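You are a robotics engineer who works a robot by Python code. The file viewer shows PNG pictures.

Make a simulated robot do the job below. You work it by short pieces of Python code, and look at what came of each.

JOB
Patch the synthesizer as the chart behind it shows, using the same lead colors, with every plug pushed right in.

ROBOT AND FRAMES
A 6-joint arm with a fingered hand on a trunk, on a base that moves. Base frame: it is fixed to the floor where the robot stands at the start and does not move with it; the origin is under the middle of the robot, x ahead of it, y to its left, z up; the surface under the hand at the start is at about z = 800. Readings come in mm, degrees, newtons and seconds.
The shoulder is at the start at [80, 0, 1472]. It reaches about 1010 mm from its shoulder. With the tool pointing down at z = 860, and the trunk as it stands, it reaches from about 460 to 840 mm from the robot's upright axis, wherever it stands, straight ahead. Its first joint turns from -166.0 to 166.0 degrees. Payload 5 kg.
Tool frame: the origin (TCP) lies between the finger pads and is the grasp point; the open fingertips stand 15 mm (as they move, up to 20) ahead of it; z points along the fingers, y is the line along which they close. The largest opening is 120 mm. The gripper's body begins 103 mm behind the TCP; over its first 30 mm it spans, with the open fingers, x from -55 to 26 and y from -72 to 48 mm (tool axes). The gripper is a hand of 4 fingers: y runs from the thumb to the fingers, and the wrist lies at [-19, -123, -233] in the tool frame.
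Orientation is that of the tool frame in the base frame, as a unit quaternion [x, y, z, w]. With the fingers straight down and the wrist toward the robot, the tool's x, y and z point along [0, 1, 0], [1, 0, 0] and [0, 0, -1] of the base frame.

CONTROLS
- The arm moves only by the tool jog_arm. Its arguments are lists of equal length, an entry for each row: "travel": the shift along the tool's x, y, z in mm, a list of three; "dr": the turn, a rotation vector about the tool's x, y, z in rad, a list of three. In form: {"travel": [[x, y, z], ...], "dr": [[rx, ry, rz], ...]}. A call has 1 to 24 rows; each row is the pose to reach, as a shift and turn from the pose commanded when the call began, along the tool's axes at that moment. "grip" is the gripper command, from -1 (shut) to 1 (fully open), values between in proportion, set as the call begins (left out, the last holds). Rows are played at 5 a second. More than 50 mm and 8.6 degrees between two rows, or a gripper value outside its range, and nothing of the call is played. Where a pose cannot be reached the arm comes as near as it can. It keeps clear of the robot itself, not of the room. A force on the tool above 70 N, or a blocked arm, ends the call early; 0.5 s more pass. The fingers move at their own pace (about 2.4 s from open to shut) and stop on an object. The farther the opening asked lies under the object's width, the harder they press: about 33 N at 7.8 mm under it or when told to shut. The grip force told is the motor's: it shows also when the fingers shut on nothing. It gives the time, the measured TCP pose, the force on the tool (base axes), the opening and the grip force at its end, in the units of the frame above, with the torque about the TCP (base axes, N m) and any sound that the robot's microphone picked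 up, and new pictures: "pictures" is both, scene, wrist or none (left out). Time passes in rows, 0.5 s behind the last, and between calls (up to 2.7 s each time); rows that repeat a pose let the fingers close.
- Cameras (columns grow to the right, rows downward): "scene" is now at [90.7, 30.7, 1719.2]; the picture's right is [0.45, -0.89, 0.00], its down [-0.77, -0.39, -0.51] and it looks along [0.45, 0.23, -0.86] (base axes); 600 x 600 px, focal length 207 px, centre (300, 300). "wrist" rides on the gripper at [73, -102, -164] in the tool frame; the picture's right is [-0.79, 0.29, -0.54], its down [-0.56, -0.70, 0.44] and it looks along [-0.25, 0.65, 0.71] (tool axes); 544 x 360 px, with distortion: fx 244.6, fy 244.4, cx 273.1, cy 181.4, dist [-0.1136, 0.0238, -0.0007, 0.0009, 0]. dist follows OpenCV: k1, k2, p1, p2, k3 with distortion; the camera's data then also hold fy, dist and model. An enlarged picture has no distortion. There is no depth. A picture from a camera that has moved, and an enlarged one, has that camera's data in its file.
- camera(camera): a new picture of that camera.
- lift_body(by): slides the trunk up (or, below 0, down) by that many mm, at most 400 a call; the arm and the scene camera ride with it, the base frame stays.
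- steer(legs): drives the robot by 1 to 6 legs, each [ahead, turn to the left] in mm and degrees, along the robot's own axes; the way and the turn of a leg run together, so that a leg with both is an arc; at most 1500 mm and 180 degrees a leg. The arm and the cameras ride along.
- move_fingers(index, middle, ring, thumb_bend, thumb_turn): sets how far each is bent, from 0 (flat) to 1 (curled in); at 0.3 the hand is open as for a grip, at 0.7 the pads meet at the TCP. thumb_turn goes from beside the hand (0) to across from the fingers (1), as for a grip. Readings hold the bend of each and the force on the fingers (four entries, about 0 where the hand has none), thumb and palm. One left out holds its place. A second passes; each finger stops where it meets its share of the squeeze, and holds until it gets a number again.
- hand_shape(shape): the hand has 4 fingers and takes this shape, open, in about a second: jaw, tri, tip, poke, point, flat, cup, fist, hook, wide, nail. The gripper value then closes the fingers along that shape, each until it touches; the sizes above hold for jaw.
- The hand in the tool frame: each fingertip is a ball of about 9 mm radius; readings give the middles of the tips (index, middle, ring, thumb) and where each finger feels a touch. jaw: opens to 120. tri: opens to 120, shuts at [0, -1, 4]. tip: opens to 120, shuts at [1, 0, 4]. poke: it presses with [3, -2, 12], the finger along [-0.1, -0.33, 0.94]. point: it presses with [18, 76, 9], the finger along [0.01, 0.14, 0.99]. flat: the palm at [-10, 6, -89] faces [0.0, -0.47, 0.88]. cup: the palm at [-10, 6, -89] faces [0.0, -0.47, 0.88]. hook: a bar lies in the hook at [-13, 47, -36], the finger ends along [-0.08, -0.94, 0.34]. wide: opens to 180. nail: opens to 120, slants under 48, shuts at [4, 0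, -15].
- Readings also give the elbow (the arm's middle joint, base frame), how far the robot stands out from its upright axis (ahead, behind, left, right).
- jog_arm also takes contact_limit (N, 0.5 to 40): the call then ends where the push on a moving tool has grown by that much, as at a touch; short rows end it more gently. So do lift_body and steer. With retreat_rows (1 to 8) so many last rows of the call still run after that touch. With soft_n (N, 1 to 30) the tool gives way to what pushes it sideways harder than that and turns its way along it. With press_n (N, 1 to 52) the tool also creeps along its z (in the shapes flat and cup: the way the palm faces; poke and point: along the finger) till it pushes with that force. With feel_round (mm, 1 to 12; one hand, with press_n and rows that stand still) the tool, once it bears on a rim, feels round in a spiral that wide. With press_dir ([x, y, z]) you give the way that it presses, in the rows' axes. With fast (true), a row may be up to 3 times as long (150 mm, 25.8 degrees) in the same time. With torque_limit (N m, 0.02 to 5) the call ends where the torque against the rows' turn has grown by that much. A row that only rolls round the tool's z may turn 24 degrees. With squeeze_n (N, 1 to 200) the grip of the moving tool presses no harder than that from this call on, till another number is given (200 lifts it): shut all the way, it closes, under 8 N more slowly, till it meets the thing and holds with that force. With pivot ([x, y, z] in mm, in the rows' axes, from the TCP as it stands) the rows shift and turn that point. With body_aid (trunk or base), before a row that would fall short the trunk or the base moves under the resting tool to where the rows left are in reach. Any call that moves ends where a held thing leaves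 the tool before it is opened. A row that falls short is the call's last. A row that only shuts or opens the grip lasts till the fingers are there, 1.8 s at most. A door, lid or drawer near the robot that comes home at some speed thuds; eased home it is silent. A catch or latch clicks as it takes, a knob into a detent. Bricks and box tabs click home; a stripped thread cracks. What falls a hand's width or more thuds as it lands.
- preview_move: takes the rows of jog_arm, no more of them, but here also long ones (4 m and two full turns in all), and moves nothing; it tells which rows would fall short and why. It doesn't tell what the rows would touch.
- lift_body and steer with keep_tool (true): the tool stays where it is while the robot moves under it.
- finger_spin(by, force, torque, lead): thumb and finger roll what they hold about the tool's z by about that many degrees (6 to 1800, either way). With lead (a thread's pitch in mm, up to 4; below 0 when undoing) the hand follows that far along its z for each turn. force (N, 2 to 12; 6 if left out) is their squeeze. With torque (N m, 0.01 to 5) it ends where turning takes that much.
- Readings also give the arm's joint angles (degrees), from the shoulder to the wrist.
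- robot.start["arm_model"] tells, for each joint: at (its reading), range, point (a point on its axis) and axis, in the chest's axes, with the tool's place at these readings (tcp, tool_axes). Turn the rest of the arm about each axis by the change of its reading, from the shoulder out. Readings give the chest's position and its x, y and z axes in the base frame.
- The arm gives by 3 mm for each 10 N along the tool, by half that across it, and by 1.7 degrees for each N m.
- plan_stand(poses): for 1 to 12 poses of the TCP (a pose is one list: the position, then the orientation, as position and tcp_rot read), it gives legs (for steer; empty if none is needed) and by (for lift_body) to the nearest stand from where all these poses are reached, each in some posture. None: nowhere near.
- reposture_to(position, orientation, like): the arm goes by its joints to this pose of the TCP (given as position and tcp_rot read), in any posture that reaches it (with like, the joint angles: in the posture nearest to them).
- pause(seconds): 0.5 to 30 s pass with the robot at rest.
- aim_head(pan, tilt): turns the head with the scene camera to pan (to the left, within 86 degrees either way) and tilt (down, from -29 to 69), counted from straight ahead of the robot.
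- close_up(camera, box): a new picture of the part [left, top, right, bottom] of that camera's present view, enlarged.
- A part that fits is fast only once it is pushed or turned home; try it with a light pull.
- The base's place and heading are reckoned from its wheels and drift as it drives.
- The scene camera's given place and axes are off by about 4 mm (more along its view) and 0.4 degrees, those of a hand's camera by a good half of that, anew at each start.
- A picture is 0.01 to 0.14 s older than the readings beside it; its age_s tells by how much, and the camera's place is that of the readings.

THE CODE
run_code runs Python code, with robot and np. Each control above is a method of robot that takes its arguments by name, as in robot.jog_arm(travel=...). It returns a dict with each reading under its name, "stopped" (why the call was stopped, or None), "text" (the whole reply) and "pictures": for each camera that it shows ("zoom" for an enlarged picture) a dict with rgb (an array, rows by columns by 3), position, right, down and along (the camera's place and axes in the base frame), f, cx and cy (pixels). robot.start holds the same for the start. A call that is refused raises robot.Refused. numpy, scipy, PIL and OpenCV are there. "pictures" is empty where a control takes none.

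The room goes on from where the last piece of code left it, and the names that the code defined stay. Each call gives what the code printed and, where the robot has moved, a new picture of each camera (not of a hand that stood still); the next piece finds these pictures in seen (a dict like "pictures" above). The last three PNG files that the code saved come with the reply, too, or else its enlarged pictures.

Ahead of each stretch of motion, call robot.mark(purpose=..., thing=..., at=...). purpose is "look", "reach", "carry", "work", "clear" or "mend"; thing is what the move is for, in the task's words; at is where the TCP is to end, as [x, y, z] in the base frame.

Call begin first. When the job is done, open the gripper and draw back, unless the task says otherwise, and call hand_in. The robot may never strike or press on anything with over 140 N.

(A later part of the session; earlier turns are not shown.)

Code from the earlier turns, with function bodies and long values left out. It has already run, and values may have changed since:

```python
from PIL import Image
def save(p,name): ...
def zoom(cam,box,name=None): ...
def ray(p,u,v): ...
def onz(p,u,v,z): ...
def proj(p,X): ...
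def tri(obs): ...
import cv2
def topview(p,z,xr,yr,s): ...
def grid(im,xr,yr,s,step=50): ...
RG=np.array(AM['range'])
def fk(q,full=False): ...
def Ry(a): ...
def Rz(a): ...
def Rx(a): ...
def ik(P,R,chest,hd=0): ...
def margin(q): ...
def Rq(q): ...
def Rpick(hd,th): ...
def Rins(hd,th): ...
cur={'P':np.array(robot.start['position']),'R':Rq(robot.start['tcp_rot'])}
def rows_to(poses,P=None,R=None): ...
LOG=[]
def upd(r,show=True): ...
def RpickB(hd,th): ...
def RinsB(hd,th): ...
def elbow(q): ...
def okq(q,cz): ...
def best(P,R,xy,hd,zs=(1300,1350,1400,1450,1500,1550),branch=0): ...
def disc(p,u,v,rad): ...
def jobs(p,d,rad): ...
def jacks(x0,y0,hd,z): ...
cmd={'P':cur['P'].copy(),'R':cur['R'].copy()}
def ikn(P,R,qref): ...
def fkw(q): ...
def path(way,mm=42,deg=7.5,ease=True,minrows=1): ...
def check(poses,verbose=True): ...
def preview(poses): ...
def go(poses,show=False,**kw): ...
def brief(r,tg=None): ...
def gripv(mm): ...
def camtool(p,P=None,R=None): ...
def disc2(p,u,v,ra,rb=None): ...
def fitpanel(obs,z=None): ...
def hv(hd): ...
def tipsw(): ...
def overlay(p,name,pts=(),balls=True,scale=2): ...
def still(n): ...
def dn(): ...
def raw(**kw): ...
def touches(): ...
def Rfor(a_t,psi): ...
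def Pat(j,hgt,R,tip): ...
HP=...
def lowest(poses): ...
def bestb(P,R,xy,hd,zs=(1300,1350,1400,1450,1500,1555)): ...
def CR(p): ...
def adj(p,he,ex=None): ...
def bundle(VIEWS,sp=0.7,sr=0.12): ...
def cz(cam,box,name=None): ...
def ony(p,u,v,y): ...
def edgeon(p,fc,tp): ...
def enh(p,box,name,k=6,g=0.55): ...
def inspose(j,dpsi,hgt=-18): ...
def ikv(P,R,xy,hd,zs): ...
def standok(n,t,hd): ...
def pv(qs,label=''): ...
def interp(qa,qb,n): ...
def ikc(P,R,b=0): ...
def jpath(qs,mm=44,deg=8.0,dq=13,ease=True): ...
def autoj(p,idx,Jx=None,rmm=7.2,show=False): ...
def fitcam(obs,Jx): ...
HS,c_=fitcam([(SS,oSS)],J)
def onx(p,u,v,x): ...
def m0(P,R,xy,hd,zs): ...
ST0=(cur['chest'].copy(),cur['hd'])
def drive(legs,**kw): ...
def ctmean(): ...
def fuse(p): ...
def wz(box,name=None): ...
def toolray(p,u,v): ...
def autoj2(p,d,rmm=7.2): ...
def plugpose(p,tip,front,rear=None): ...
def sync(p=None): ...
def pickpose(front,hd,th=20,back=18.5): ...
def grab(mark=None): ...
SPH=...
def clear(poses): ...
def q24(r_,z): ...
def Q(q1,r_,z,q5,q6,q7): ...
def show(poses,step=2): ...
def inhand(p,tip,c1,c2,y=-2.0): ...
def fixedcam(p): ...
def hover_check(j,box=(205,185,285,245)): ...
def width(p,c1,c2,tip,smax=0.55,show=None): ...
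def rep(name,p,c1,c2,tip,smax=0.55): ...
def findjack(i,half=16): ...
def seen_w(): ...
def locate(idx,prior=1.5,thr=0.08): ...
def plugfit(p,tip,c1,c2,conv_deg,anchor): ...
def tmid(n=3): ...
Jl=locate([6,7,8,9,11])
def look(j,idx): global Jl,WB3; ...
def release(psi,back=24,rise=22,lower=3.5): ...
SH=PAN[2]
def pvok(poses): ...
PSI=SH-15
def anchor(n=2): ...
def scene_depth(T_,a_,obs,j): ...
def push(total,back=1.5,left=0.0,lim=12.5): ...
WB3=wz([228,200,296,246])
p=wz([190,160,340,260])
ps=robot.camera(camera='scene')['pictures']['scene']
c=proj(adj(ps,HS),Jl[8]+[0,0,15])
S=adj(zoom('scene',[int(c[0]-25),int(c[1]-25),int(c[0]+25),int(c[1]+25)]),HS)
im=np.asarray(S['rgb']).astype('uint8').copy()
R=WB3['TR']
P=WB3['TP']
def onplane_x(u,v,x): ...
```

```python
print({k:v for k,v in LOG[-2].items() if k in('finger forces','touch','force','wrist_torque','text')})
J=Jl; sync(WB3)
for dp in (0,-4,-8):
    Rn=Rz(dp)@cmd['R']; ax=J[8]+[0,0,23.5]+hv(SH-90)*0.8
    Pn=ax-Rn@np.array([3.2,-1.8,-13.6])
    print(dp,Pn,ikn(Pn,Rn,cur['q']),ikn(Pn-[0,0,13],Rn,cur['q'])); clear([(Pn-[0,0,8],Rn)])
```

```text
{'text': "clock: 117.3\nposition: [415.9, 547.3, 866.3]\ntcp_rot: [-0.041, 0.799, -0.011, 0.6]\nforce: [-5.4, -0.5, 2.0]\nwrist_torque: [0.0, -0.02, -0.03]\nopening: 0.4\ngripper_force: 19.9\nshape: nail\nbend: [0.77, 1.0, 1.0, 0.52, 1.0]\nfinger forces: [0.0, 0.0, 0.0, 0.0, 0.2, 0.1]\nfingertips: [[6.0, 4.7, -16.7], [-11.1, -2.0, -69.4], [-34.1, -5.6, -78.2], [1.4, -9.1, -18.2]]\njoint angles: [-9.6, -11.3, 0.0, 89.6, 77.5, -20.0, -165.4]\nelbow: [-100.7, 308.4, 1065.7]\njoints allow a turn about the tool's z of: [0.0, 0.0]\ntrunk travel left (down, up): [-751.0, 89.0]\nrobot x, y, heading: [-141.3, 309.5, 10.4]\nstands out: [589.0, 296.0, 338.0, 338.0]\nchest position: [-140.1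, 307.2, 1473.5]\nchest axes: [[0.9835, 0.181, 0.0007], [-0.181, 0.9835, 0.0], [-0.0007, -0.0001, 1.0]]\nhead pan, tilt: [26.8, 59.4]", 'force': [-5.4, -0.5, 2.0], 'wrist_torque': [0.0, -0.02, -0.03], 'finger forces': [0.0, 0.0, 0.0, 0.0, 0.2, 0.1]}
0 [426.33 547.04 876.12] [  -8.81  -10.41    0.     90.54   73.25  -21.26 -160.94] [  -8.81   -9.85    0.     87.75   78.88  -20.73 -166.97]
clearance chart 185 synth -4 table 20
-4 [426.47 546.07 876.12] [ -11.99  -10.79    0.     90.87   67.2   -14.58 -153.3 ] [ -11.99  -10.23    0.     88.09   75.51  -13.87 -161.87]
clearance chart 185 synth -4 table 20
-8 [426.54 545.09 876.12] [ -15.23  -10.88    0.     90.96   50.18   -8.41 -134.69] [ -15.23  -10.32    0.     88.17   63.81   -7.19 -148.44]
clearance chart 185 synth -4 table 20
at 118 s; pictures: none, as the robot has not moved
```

```python
PSI=SH-19; los=hv(PSI+33); lft=hv(PSI+123)
Rn=Rz(-4)@cmd['R']; ax=J[8]+[0,0,24.7]+hv(SH-90)*0.8
Pn=ax-Rn@np.array([3.2,-1.8,-13.4])
robot.mark(purpose='mend',thing='green plug, half in ENV OUT',at=Pn.tolist())
r=go(path([(Pn,Rn)],mm=4,deg=2),grip=gripv(13),contact_limit=3)
print(cur['R'].T@(ax-cur['P']))
WB3=wz([228,200,296,246]); enh(WB3,[0,0,544,358],'e1.png',2,0.5)
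print(WB3['TR'].T@(ax-WB3['TP']))
S=adj(zoom('scene',[302,277,352,327],'s1.png'),HS)
```

```text
clock: 119.7; position: [425.6, 545.4, 878.1]; force: [0.3, 0.8, 0.1]; wrist_torque: [-0.04, 0.04, 0.03]; opening: 12.1; gripper_force: 0.1; finger forces: [0.0, 0.1, 0.1, 0.1, 0.1, 0.1]; fingertips: [[5.2, 15.6, -13.9], [-10.7, -4.0, -55.4], [-33.2, -8.4, -66.3], [2.5, -17.5, -15.9]]; joint angles: [-12.2, -11.0, 0.0, 91.5, 65.4, -14.7, -151.5]; joints allow a turn about the tool's z of: [0.0, 0.0]
  err [-0.67 -0.68  0.72] [-0.11  0.02  0.05] chest z 1471.7
[  3.67  -1.05 -12.57]
[  4.23  -1.34 -12.33]
at 120 s; pictures: scene, wrist, e1.png, s1.png
```

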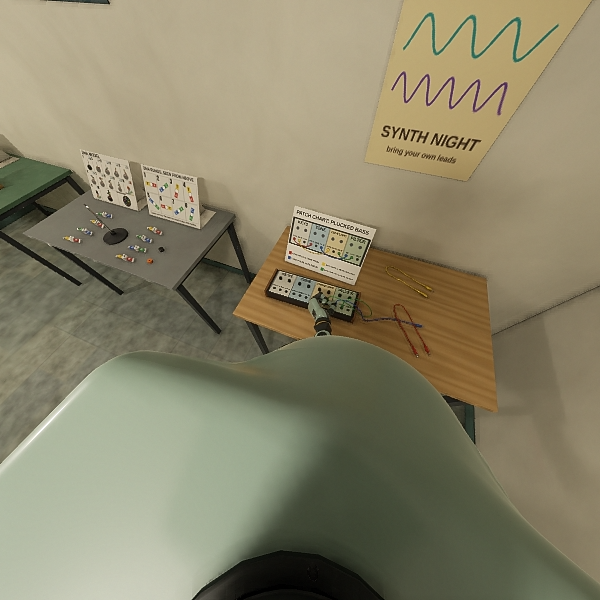

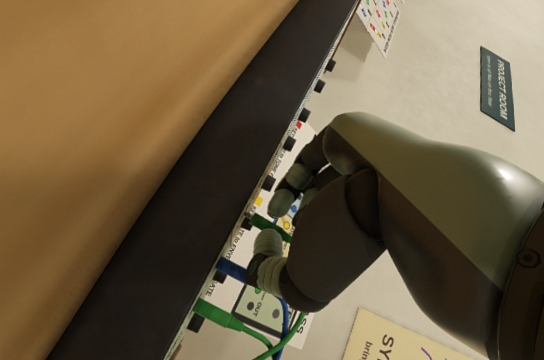

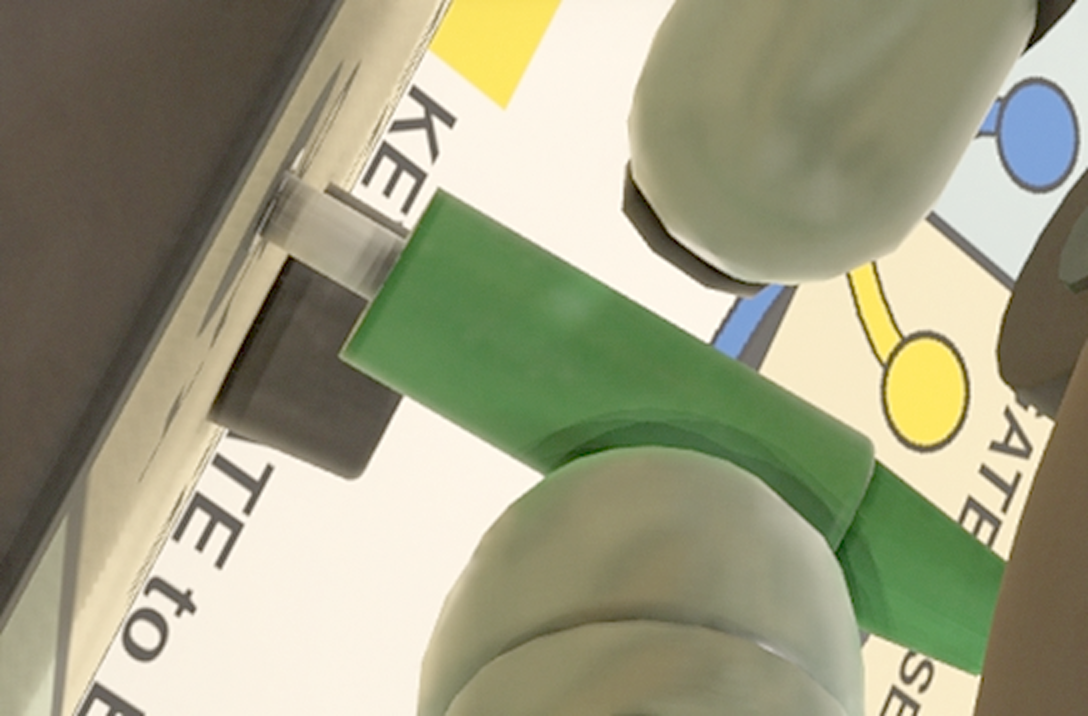

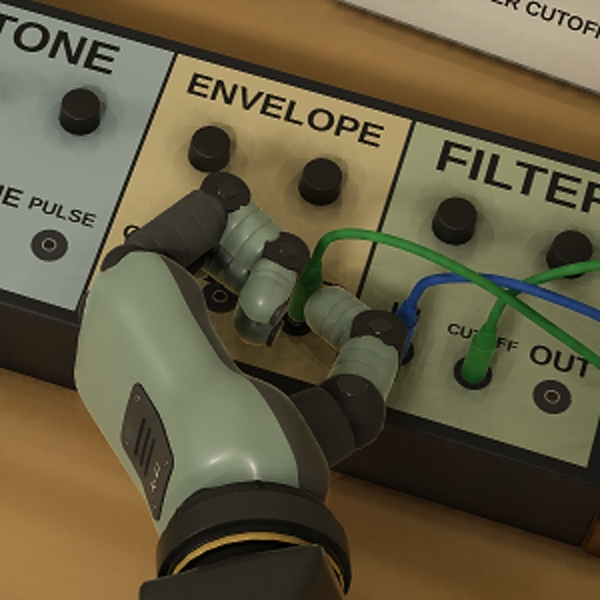

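```python
P0,R0=cmd['P'].copy(),cmd['R'].copy()
r=go([(P0,R0)]*2,grip=-1,squeeze_n=20)
print(cur['r'].get('touch'))
WB3=wz([228,200,296,246]); enh(WB3,[0,0,544,358],'e1.png',2,0.5)
```

```text
clock: 121.7; position: [425.1, 545.4, 877.6]; force: [0.4, 0.3, -0.6]; mean force: [0.27, 0.26, 0.61]; wrist_torque: [0.01, 0.0, 0.0]; opening: 2.4; gripper_force: 20.2; finger forces: [15.8, 0.0, 0.0, 0.0, 16.7, 0.0]; fingertips: [[5.0, 10.0, -14.8], [-11.3, -3.9, -65.5], [-33.5, -7.9, -73.6], [3.1, -10.8, -17.5]]; touch: [[4.7, 3.7, -13.1], -, -, [3.5, -5.1, -13.0]]; joint angles: [-12.2, -11.1, 0.0, 91.5, 66.0, -14.7, -152.1]; joints allow a turn about the tool's z of: [0.0, 0.0]
  err [-1.17 -0.68  0.22] [-0.02  0.02  0.12] chest z 1471.6
[[4.7, 3.7, -13.1], None, None, [3.5, -5.1, -13.0]]
at 122 s; pictures: scene, wrist, e1.png
```

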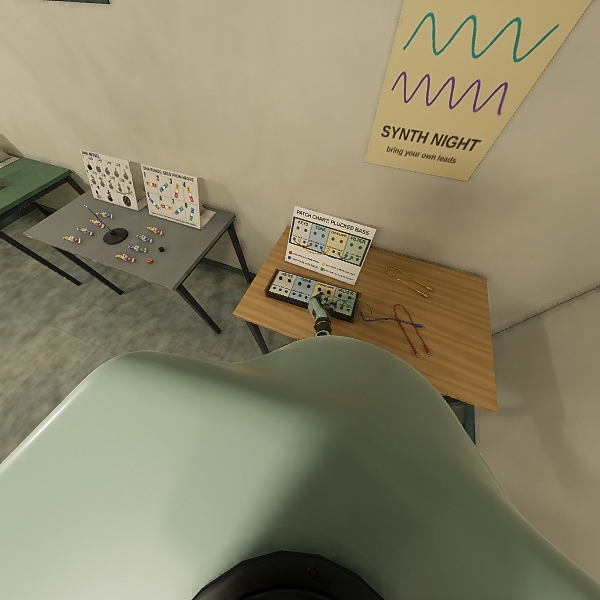

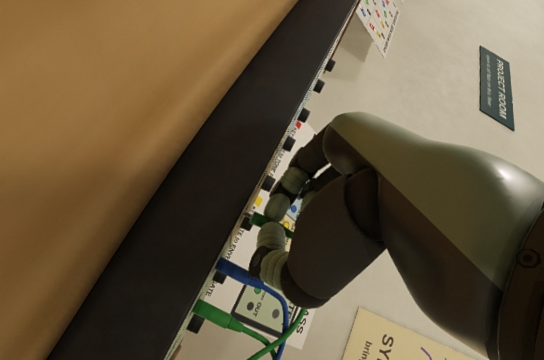

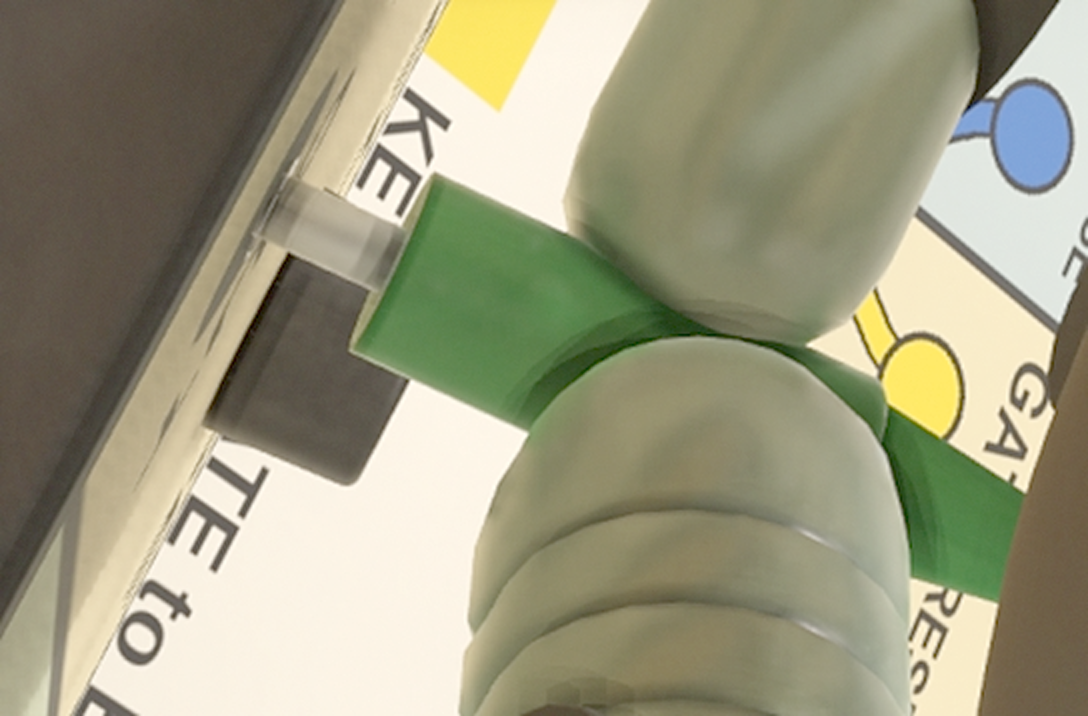

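```python
robot.mark(purpose='work',thing='green plug, push into ENV OUT',at=(cmd['P']-[0,0,7]).tolist())
r=push(14,back=1.0,left=-0.8,lim=13)
```

```text
clock: 123.2; position: [427.1, 547.9, 881.2]; force: [-0.5, 1.4, 3.6]; wrist_torque: [0.12, -0.02, 0.02]; opening: 3.6; gripper_force: 19.7; finger forces: [20.7, 0.0, 0.0, 0.0, 19.0, 0.0]; fingertips: [[9.8, 9.9, -14.4], [-11.6, -3.7, -68.5], [-33.3, -5.1, -78.2], [5.6, -11.5, -16.8]]; touch: [[13.5, 3.3, -8.0], -, -, [7.6, -5.5, -11.4]]; joint angles: [-12.2, -10.8, 0.0, 91.0, 69.5, -14.2, -155.3]; joints allow a turn about the tool's z of: [0.0, 0.0]; stopped in row 5: the force on the tool changed by as much as was asked; the commanded pose now lies on the row's line, as far along as the tool got
  err [ 1.25  3.03 17.82] [ 0.62 -0.65  0.05] chest z 1472.1
at 123 s; pictures: scene, wrist, e1.png
```

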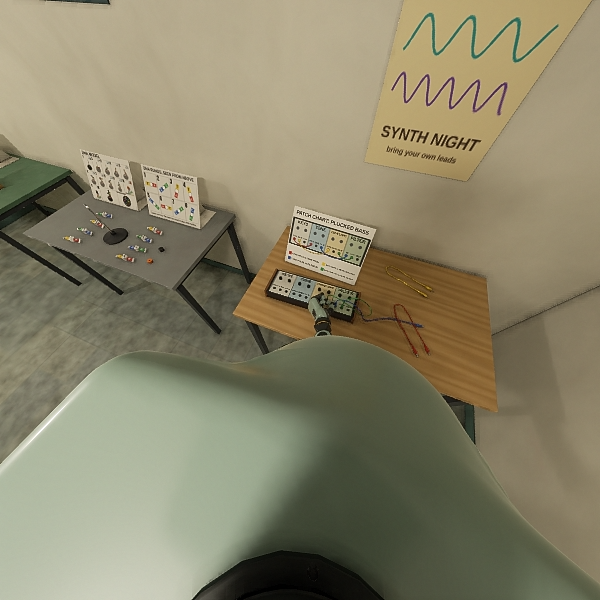

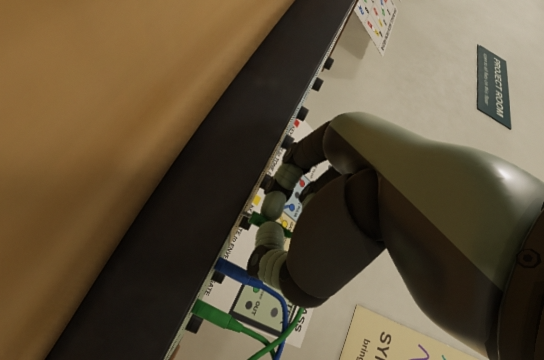

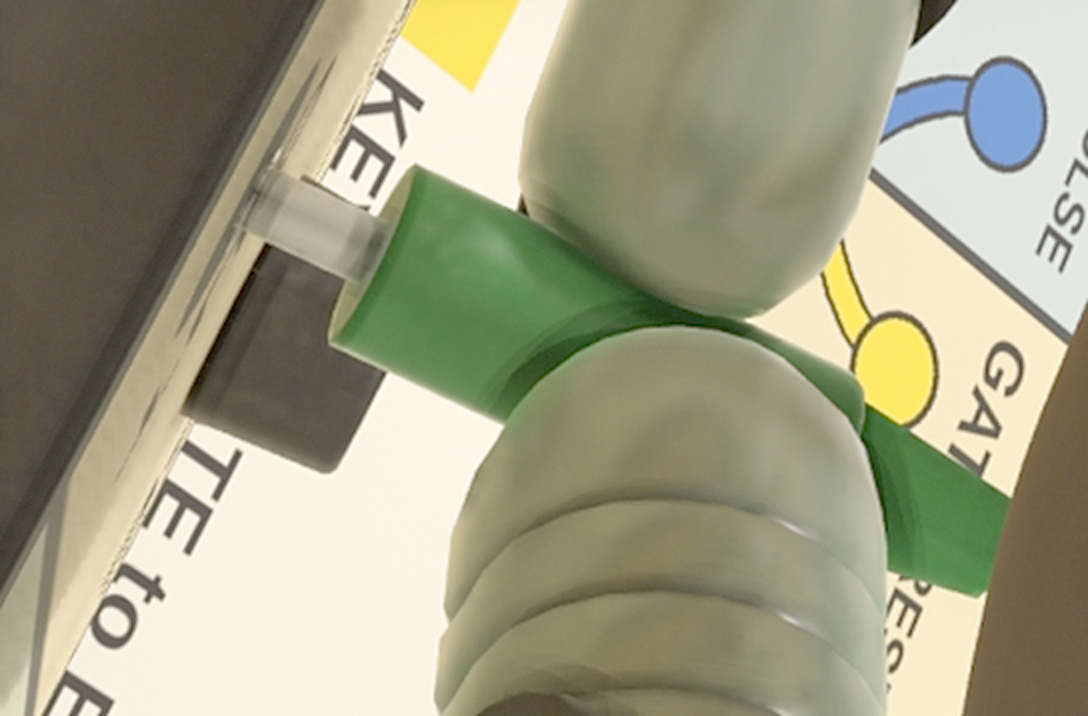

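```python
for h in (0,6.3,31.8): print(h,proj(WB3,J[8]+[0,0,h])*2)
WB3=wz([228,200,296,246])
for h in (0,6.3,31.8): print(h,proj(WB3,J[8]+[0,0,h])*2)
print(WB3['TP'],WB3['position'])
m=anchor(1); print('axis pt',WB3['TP']+WB3['TR']@m-J[8])
d=WB3['TP']+WB3['TR']@m-J[8]; print('depth',d@los,'left',d@lft)
S=adj(zoom('scene',[312,287,342,317]),HS)
im=np.asarray(S['rgb']).astype('uint8').copy()
for j in (8,9,10):
    for h in ((0,6.3,31.8,43) if j==8 else (0,25.5,36.5)):
        u=proj(S,J[j]+[0,0,h]); cv2.circle(im,(int(u[0]),int(u[1])),2,(255,0,255),-1)
Image.fromarray(im).resize((1000,1000),Image.BICUBIC).save('s1.png')
p=wz([236,204,268,226]); enh(p,[0,0,544,358],'e2.png',2,0.5)
for l in LOG:
    if 'snap' in l['text']: print(l['clock'],l['position'],l['force'],l['touch'],l['fingertips'][0],l['fingertips'][3])
```

```text
0 [276.12 187.45]
6.3 [387.2  244.74]
31.8 [836.78 476.59]
0 [218.17 193.5 ]
6.3 [331.21 251.21]
31.8 [787.59 484.2 ]
[426.93 548.05 880.95] [248.88 451.08 861.81]
touch mid [10.55 -1.1  -9.7 ] spacing 9.4 out 0.6
axis pt [ 2.96  1.42 19.99]
depth 3.260989925464334 left -0.3544769308044383
42.5 [441.6, 478.7, 864.7] [1.1, 2.5, 10.6] [[1.9, 1.9, -8.2], None, None, [1.4, -6.9, -8.9]] [5.0, 7.7, -14.1] [2.8, -13.2, -16.2]
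85.4 [426.5, 506.0, 866.7] [1.4, 1.9, 12.2] [[-0.1, 3.4, -6.8], None, None, [-2.5, -6.6, -7.6]] [5.1, 7.8, -13.6] [0.7, -12.1, -17.2]
at 123 s; pictures: s1.png, e2.png
```

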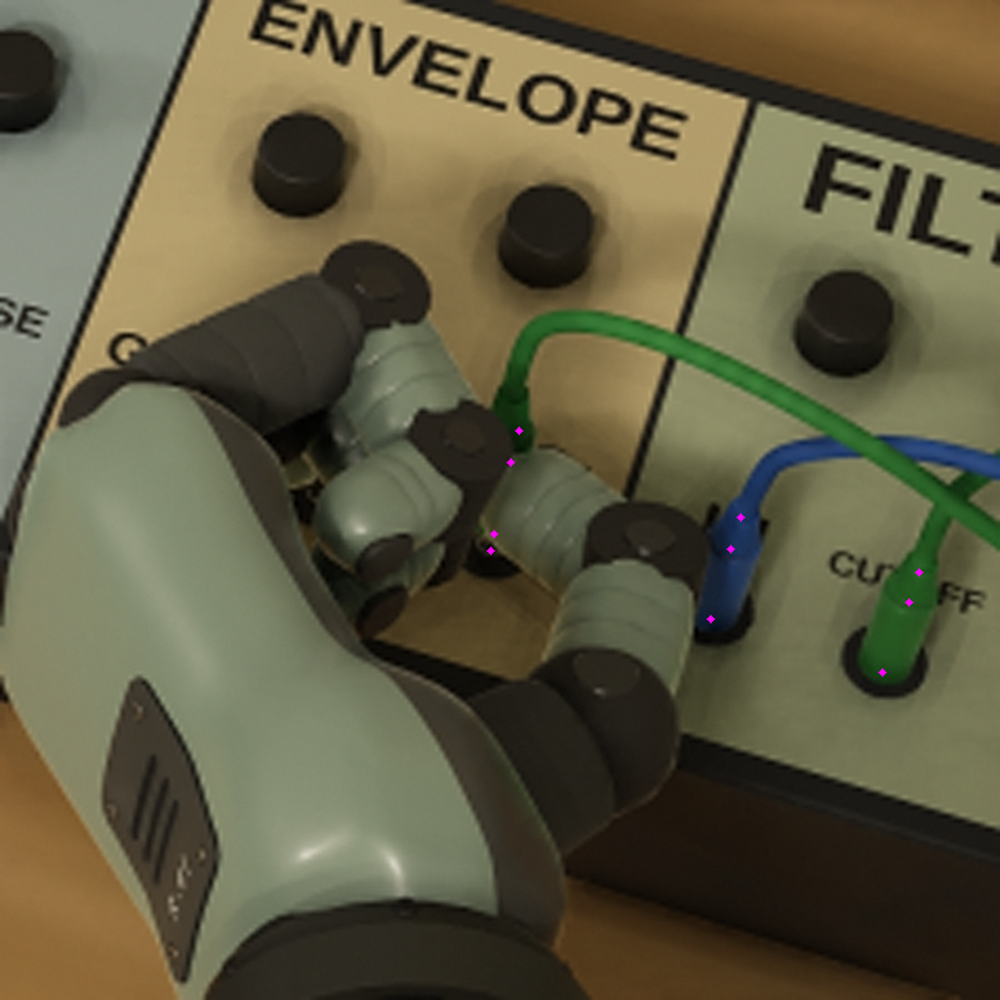

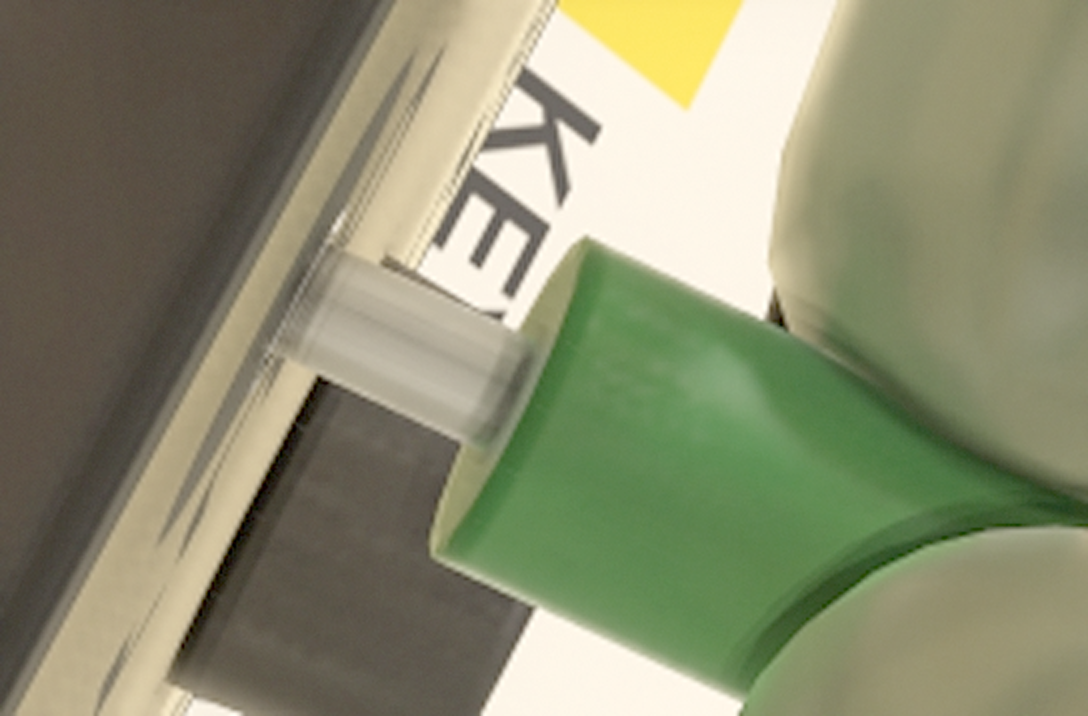

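```python
sync(WB3); P1,R1=cmd['P'].copy(),cmd['R'].copy(); dv=-los*3.6-lft*1.2
r=go([(P1+dv*0.6-[0,0,1.5],R1),(P1+dv-[0,0,3.5],R1),(P1+dv-[0,0,5.5],R1),(P1+dv-[0,0,7.5],R1)],contact_limit=12)
WB3=wz([228,200,296,246]); enh(WB3,[0,0,544,358],'e1.png',2,0.5)
m=anchor(1); d=WB3['TP']+WB3['TR']@m-J[8]; print(d,'depth',d@los,'left',d@lft)
```

```text
clock: 125.0; position: [425.2, 543.5, 876.1]; force: [-0.8, 0.4, 2.2]; wrist_torque: [0.08, -0.03, -0.04]; opening: 2.9; gripper_force: 19.9; finger forces: [19.5, 0.1, 0.0, 0.0, 19.3, 0.0]; fingertips: [[5.7, 9.5, -14.9], [-11.6, -3.7, -68.5], [-33.3, -5.1, -78.2], [3.3, -10.9, -16.9]]; touch: [[7.8, 3.8, -8.7], -, -, [2.9, -5.2, -11.3]]; joint angles: [-12.0, -11.1, 0.0, 90.4, 74.2, -14.1, -160.0]; joints allow a turn about the tool's z of: [0.0, 0.0]; stopped in row 4: the force on the tool changed by as much as was asked; the commanded pose now lies on the row's line, as far along as the tool got
  err [ 0.69 -1.63  2.65] [ 0.13  0.07 -0.17] chest z 1472.4
touch mid [  5.35  -0.7  -10.  ] spacing 9.4 out 0.8
[ 1.64 -1.47 19.71] depth 0.6168843324505927 left -2.1126728252493097
at 125 s; pictures: scene, wrist, e1.png
```

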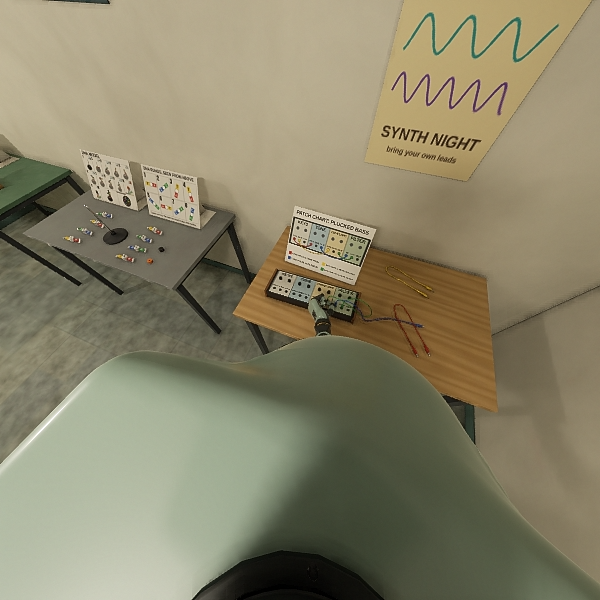

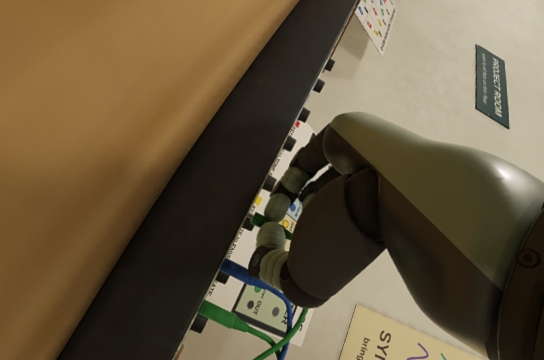

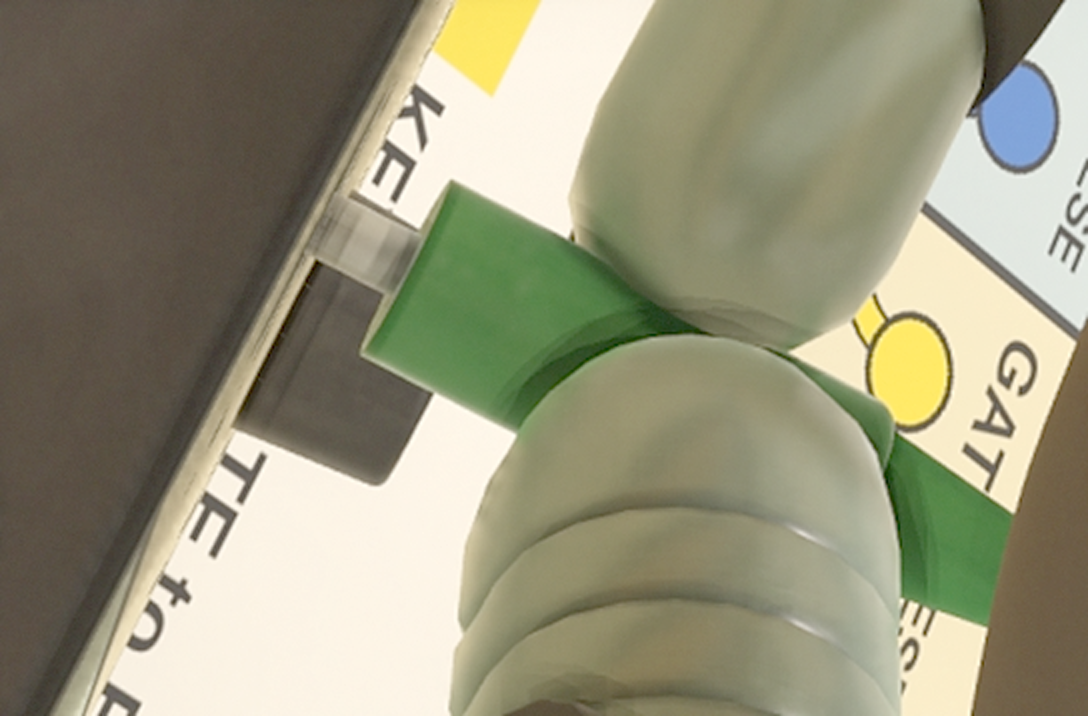

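```python
sync(WB3)
r=push(10.5,back=1.5,left=0.5,lim=25)
```

```text
clock: 126.5; position: [422.8, 544.1, 871.8]; force: [0.3, 4.9, 13.7]; wrist_torque: [0.14, 0.11, -0.07]; opening: 2.6; gripper_force: 19.8; finger forces: [21.1, 0.1, 0.0, 0.0, 17.4, 0.0]; fingertips: [[5.7, 9.5, -14.9], [-11.6, -3.7, -68.5], [-33.3, -5.1, -78.2], [3.3, -10.9, -16.9]]; touch: [[8.1, 4.4, -8.1], -, -, [2.9, -4.0, -12.0]]; joint angles: [-11.9, -10.9, 0.0, 89.1, 78.1, -13.9, -163.9]; joints allow a turn about the tool's z of: [0.0, 0.0]; heard: snap
  err [ 0.04 -0.01  6.69] [ 0.15  0.01 -0.03] chest z 1472.4
at 127 s; pictures: scene, wrist, e1.png
```

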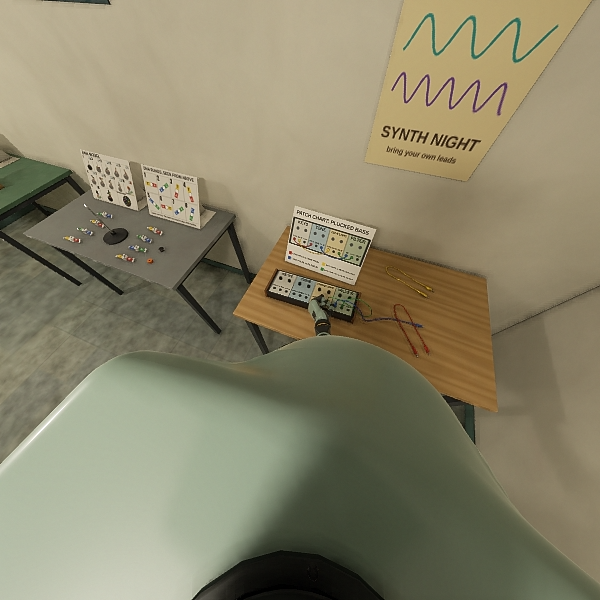

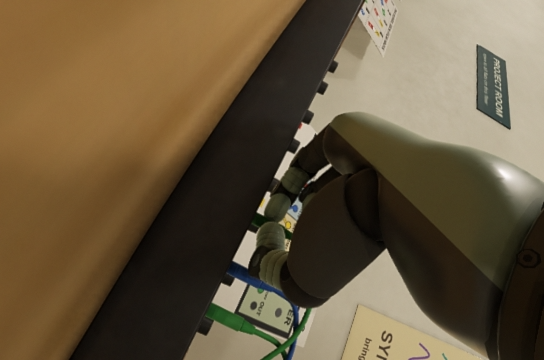

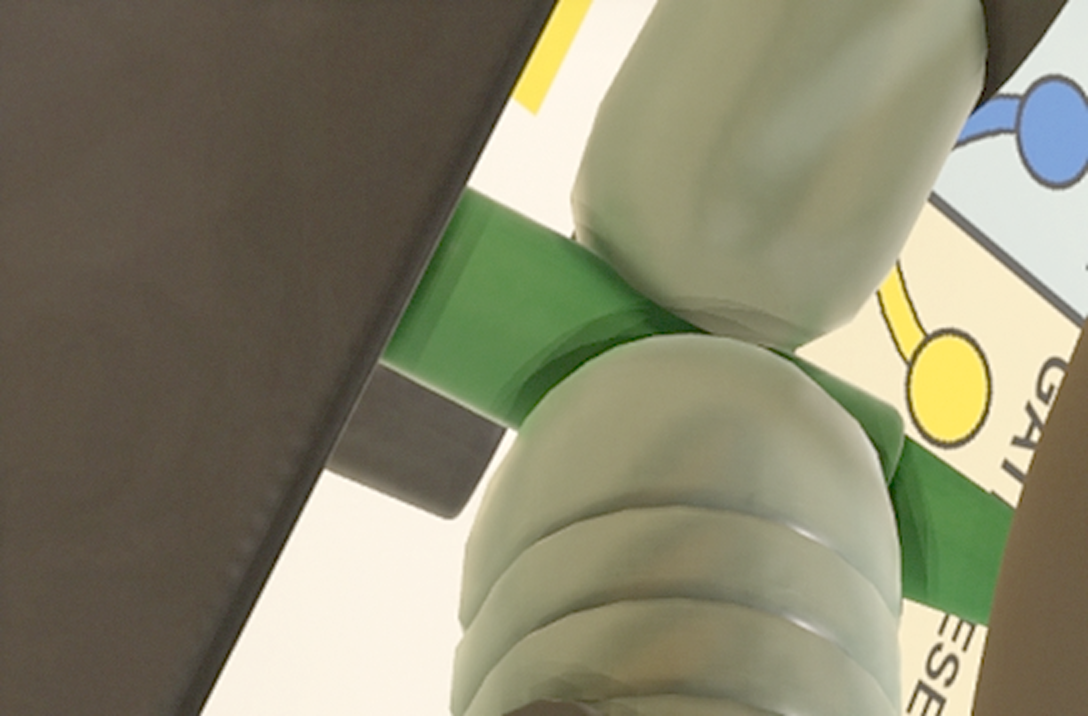

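```python
P1,R1=cmd['P'].copy(),cmd['R'].copy()
r=go([(P1+[0,0,3],R1),(P1+[0,0,6],R1),(P1+[0,0,8.3],R1),(P1+[0,0,8.3],R1)])
WB3=wz([228,200,296,246]); enh(WB3,[0,0,544,358],'e1.png',2,0.5)
S=adj(zoom('scene',[335,255,445,365],'s1.png'),HS)
```

```text
clock: 127.4; position: [425.5, 545.8, 872.7]; force: [1.2, 3.3, 0.6]; wrist_torque: [0.07, -0.09, -0.04]; opening: 2.6; gripper_force: 20.7; finger forces: [20.2, 0.0, 0.1, 0.1, 18.3, 0.1]; fingertips: [[6.8, 10.5, -12.8], [-11.6, -3.7, -68.5], [-33.3, -5.1, -78.2], [5.0, -11.2, -17.8]]; touch: [[8.9, 3.8, -9.5], -, -, [4.7, -5.0, -10.6]]; joint angles: [-11.9, -11.2, 0.0, 90.1, 73.6, -14.2, -159.5]; joints allow a turn about the tool's z of: [0.0, 0.0]
  err [ 2.74  1.69 -0.71] [-0.16  0.5  -0.  ] chest z 1470.9
at 127 s; pictures: scene, wrist, e1.png, s1.png
```

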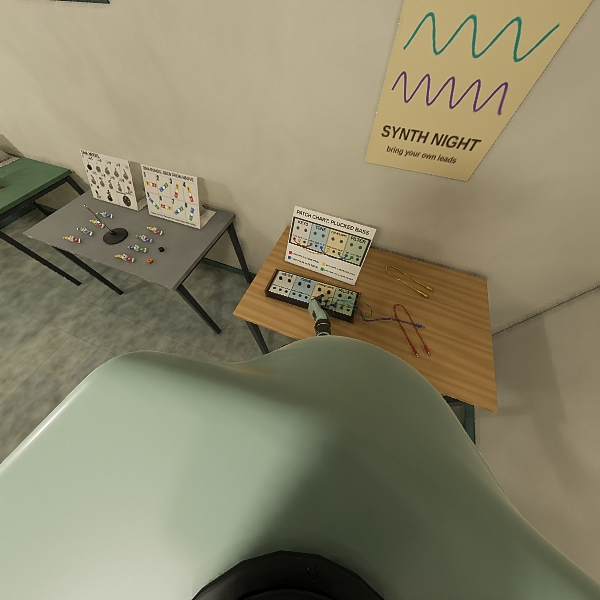

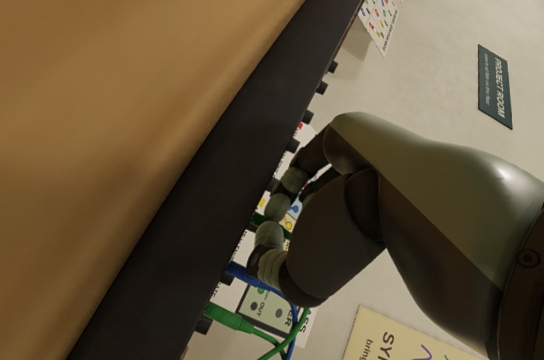

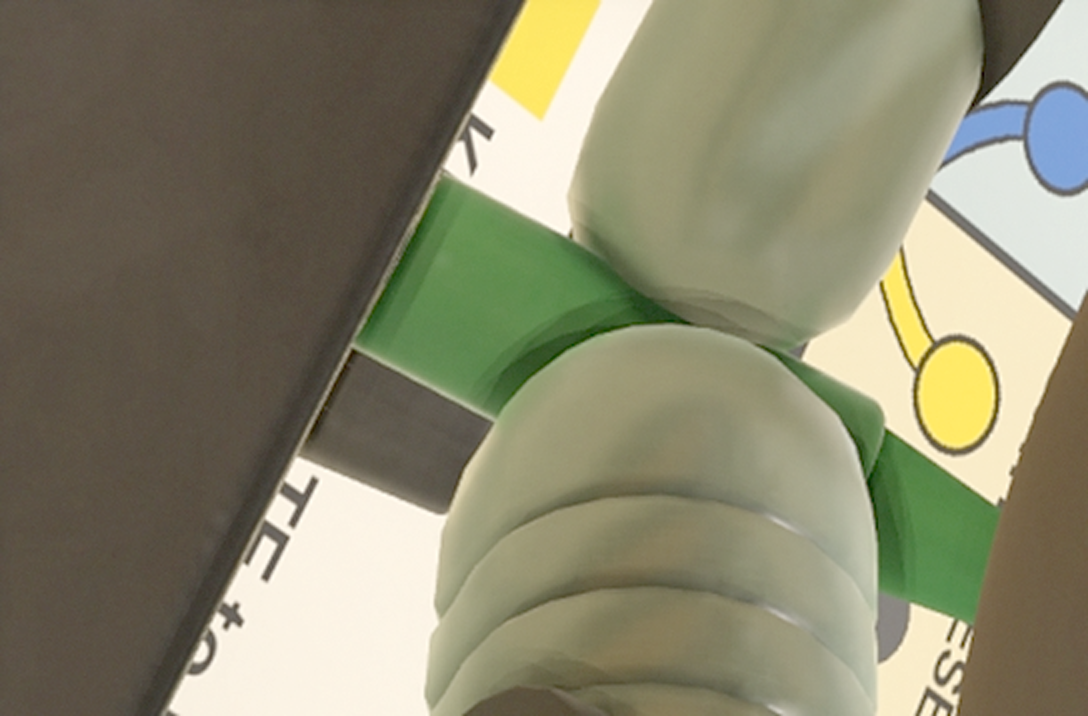

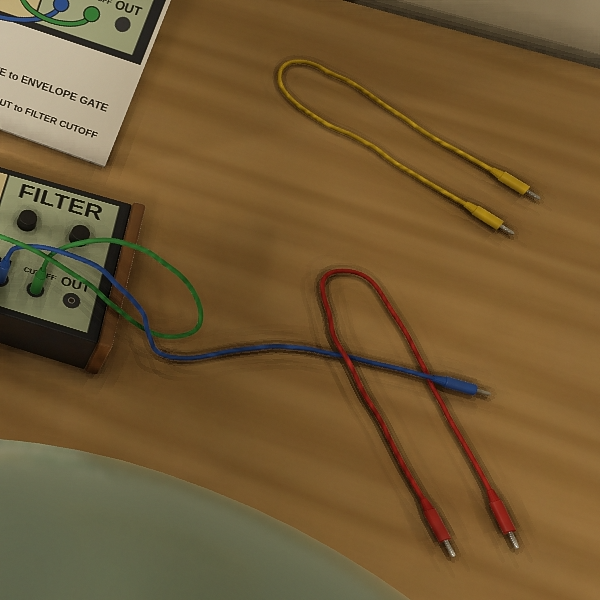

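```python
P1,R1=cmd['P'].copy(),cmd['R'].copy()
r=go([(P1+[0.8,0.8,2.6],R1)]*2)
WB3=wz([228,200,296,246]); enh(WB3,[0,0,544,358],'e1.png',2,0.5)
```

```text
clock: 128.0; position: [424.7, 544.7, 874.0]; force: [0.4, 1.2, -0.8]; wrist_torque: [0.05, -0.11, -0.05]; opening: 2.6; gripper_force: 20.1; finger forces: [18.8, 0.1, 0.1, 0.0, 18.3, 0.0]; fingertips: [[6.8, 10.5, -12.8], [-11.6, -3.7, -68.5], [-33.3, -5.1, -78.2], [6.6, -11.6, -17.6]]; touch: [[8.7, 4.0, -9.3], -, -, [5.5, -5.1, -11.5]]; joint angles: [-11.9, -11.2, 0.0, 90.5, 72.2, -14.3, -158.1]; joints allow a turn about the tool's z of: [0.0, 0.0]
  err [ 1.14 -0.21 -2.01] [-0.23  0.34  0.09] chest z 1471.0
at 128 s; pictures: scene, wrist, e1.png
```

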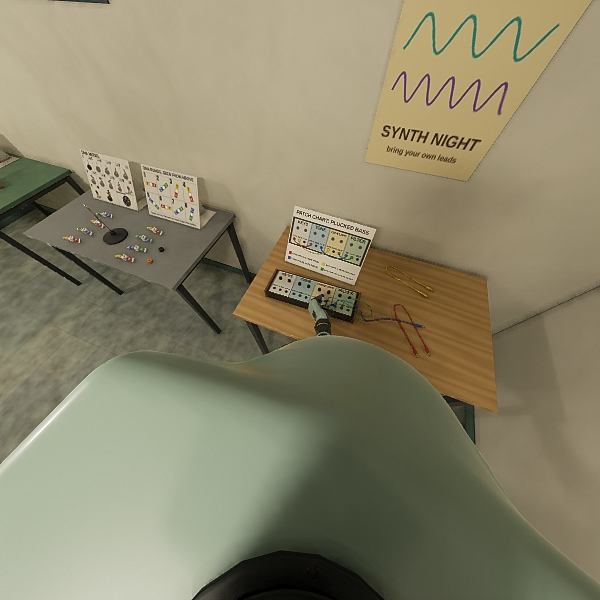

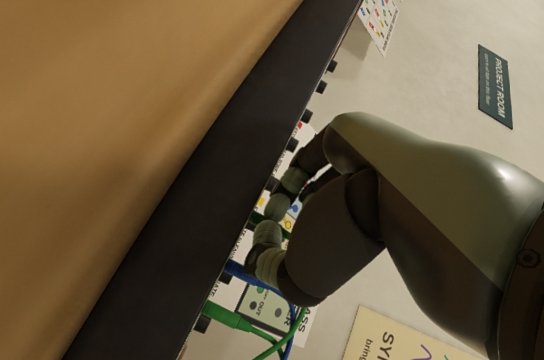

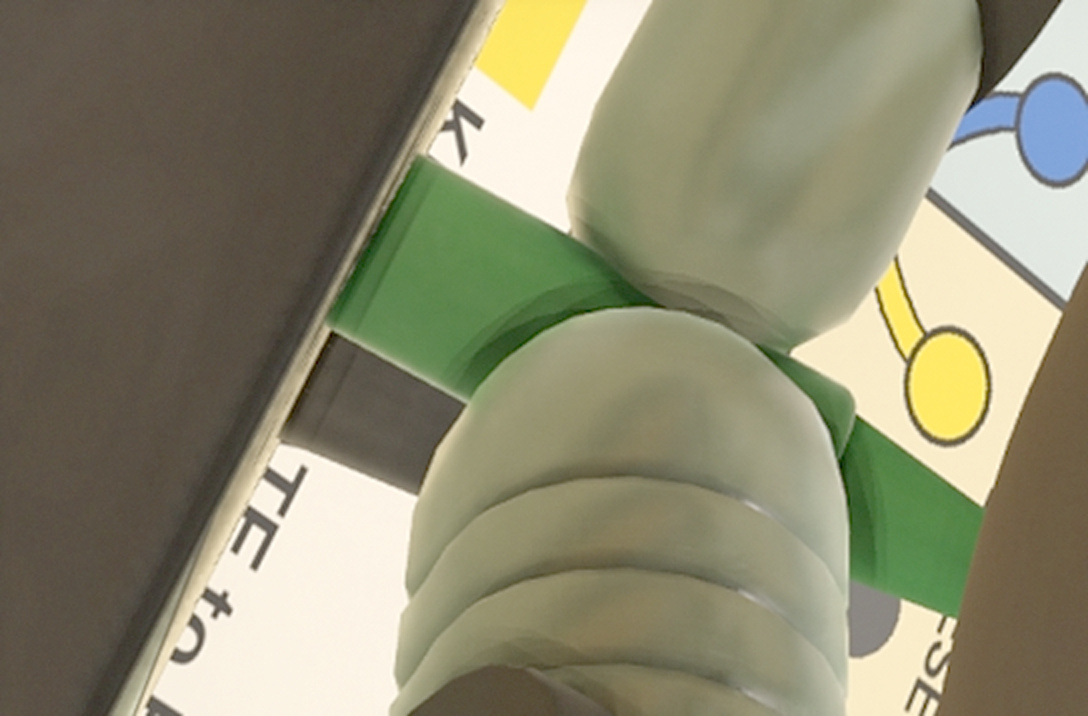

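```python
print(SPH); print(HP); print(ST0)
S=adj(zoom('scene',[395,310,445,360],'s1.png'),HS)
```

```text
[((73, -102, -164), 30), ((-19, -123, -233), 65), ((-15, -80, -175), 55), ((-15, -20, -120), 55), ((-15, 35, -90), 45), ((3, -45, -55), 22), ((-20, 25, -40), 30), ((5, 0, -12), 14), ((3, -36, -22), 13), ((33, -2, 0), 4)]
{'cam': (73, -102, -164), 'camc': (90, -102, -150), 'wrist': (-19, -123, -233), 'knuck': (29, 40, -100), 'thenar': (26, -60, -90), 'ring': (-46, 10, -33)}
(array([-150.4,  306.5, 1471.5]), np.float64(10.690755352458913))
at 128 s; pictures: s1.png
```

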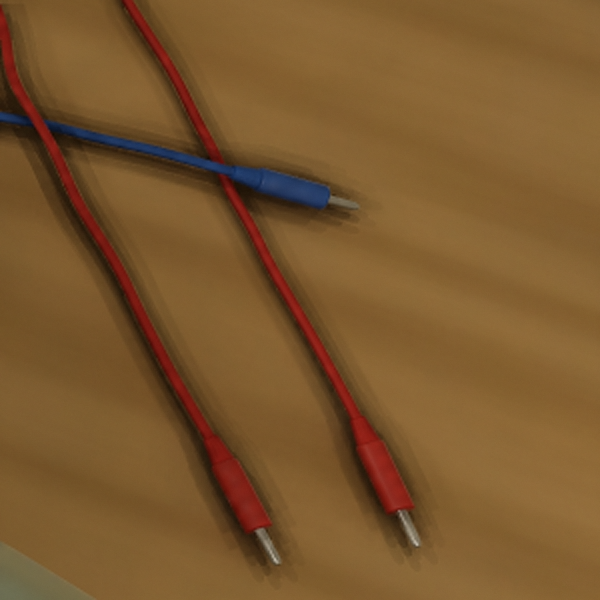

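```python
FL,hL=plugpose(S,(278,563),(260,527),(228,461))
FR,hR=plugpose(S,(418,545),(402,511),(370,447))
FB,hB=plugpose(S,(358,206),(328,198),(262,182))
print('cross',onz(S,222,170,806),onz(S,42,125,806))
np.set_printoptions(suppress=True,precision=1)
print(RG)
for nm,(F_,h_) in dict(L=(FL,hL),R=(FR,hR)).items():
  for th in (20,26):
    P,R=pickpose(F_,h_,th)
    for xy,hd in (((-141,309),10.4),((169,321),-4.5),((20,330),3),((170,400),-4.5),((200,250),0)):
        for cz in (1472,1555):
            s=ik(P,R,np.array([xy[0],xy[1],cz]),hd)
            print(nm,th,xy,cz,[(np.round(q[[0,1,3,4,5,6]]).astype(int).tolist(),round(okq(q,cz))) for q in s])
```

```text
tip [460.05  83.26 805.8 ] front [469.    93.64 805.8 ] len 13.700683573971142 25.5770253303262 hd -131.28161871956877
tip [498.17  44.4  805.8 ] front [507.13  53.67 805.8 ] len 12.896443127752363 24.889478324924198 hd -132.9913076439455
tip [617.77 111.4  805.8 ] front [613.86 122.19 805.8 ] len 11.485375947089103 25.401820225360254 hd -68.93699928734202
cross [599.65 160.64 806.  ] [574.31 226.47 806.  ]
[[-164.  164.]
 [ -66.  124.]
 [   0.    0.]
 [   2.  147.]
 [-164.  164.]
 [-115.  115.]
 [-172.  172.]]
L 20 (-141, 309) 1472 []
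L 20 (-141, 309) 1555 []
L 20 (169, 321) 1472 [([25, 10, 75, -10, -125, -164], -10), ([25, 10, 75, 170, 125, 16], -10)]
L 20 (169, 321) 1555 [([25, 15, 53, -8, -108, -161], 7), ([25, 15, 53, 172, 108, 19], -8)]
L 20 (20, 330) 1472 [([27, 41, 23, -5, -105, -155], -2), ([27, 41, 23, 175, 105, 25], -11)]
L 20 (20, 330) 1555 []
L 20 (170, 400) 1472 [([33, 17, 65, -16, -120, -172], -5), ([33, 17, 65, 164, 120, 8], -5)]
L 20 (170, 400) 1555 [([33, 24, 38, -14, -101, -167], 5), ([33, 24, 38, 166, 101, 13], -2)]
L 20 (200, 250) 1472 [([23, 2, 85, -5, -128, -156], -13), ([23, 2, 85, 175, 128, 24], -13)]
L 20 (200, 250) 1555 [([23, 6, 66, -4, -112, -155], 3), ([23, 6, 66, 176, 112, 25], -12)]
L 26 (-141, 309) 1472 []
L 26 (-141, 309) 1555 []
L 26 (169, 321) 1472 [([22, 11, 71, -13, -125, -160], -10), ([22, 11, 71, 167, 125, 20], -10)]
L 26 (169, 321) 1555 [([22, 17, 47, -11, -107, -156], 8), ([22, 17, 47, 169, 107, 24], -5)]
L 26 (20, 330) 1472 []
L 26 (20, 330) 1555 []
L 26 (170, 400) 1472 [([30, 18, 62, -19, -120, -168], -5), ([30, 18, 62, 161, 120, 12], -5)]
L 26 (170, 400) 1555 [([30, 27, 30, -17, -99, -161], 5), ([30, 27, 30, 163, 99, 19], 1)]
L 26 (200, 250) 1472 [([20, 3, 82, -8, -128, -152], -13), ([20, 3, 82, 172, 128, 28], -13)]
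L 26 (200, 250) 1555 [([20, 8, 61, -7, -112, -150], 3), ([20, 8, 61, 173, 112, 30], -9)]
R 20 (-141, 309) 1472 []
R 20 (-141, 309) 1555 []
R 20 (169, 321) 1472 [([27, 19, 62, -10, -121, -164], -6), ([27, 19, 62, 170, 121, 16], -6)]
R 20 (169, 321) 1555 [([27, 28, 31, -9, -100, -160], 6), ([27, 28, 31, 171, 100, 20], -7)]
R 20 (20, 330) 1472 []
R 20 (20, 330) 1555 []
R 20 (170, 400) 1472 [([34, 28, 48, -14, -114, -170], 1), ([34, 28, 48, 166, 114, 10], -2)]
R 20 (170, 400) 1555 []
R 20 (200, 250) 1472 [([26, 10, 75, -6, -126, -158], -11), ([26, 10, 75, 174, 126, 22], -11)]
R 20 (200, 250) 1555 [([26, 15, 53, -5, -109, -156], 6), ([26, 15, 53, 175, 109, 24], -11)]
R 26 (-141, 309) 1472 []
R 26 (-141, 309) 1555 []
R 26 (169, 321) 1472 [([25, 21, 58, -13, -120, -160], -5), ([25, 21, 58, 167, 120, 20], -5)]
R 26 (169, 321) 1555 []
R 26 (20, 330) 1472 []
R 26 (20, 330) 1555 []
R 26 (170, 400) 1472 [([32, 29, 43, -18, -113, -166], 2), ([32, 29, 43, 162, 113, 14], 2)]
R 26 (170, 400) 1555 []
R 26 (200, 250) 1472 [([24, 11, 72, -10, -126, -155], -11), ([24, 11, 72, 170, 126, 25], -11)]
R 26 (200, 250) 1555 [([24, 17, 48, -8, -108, -152], 7), ([24, 17, 48, 172, 108, 28], -8)]
at 128 s; pictures: none, as the robot has not moved
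```

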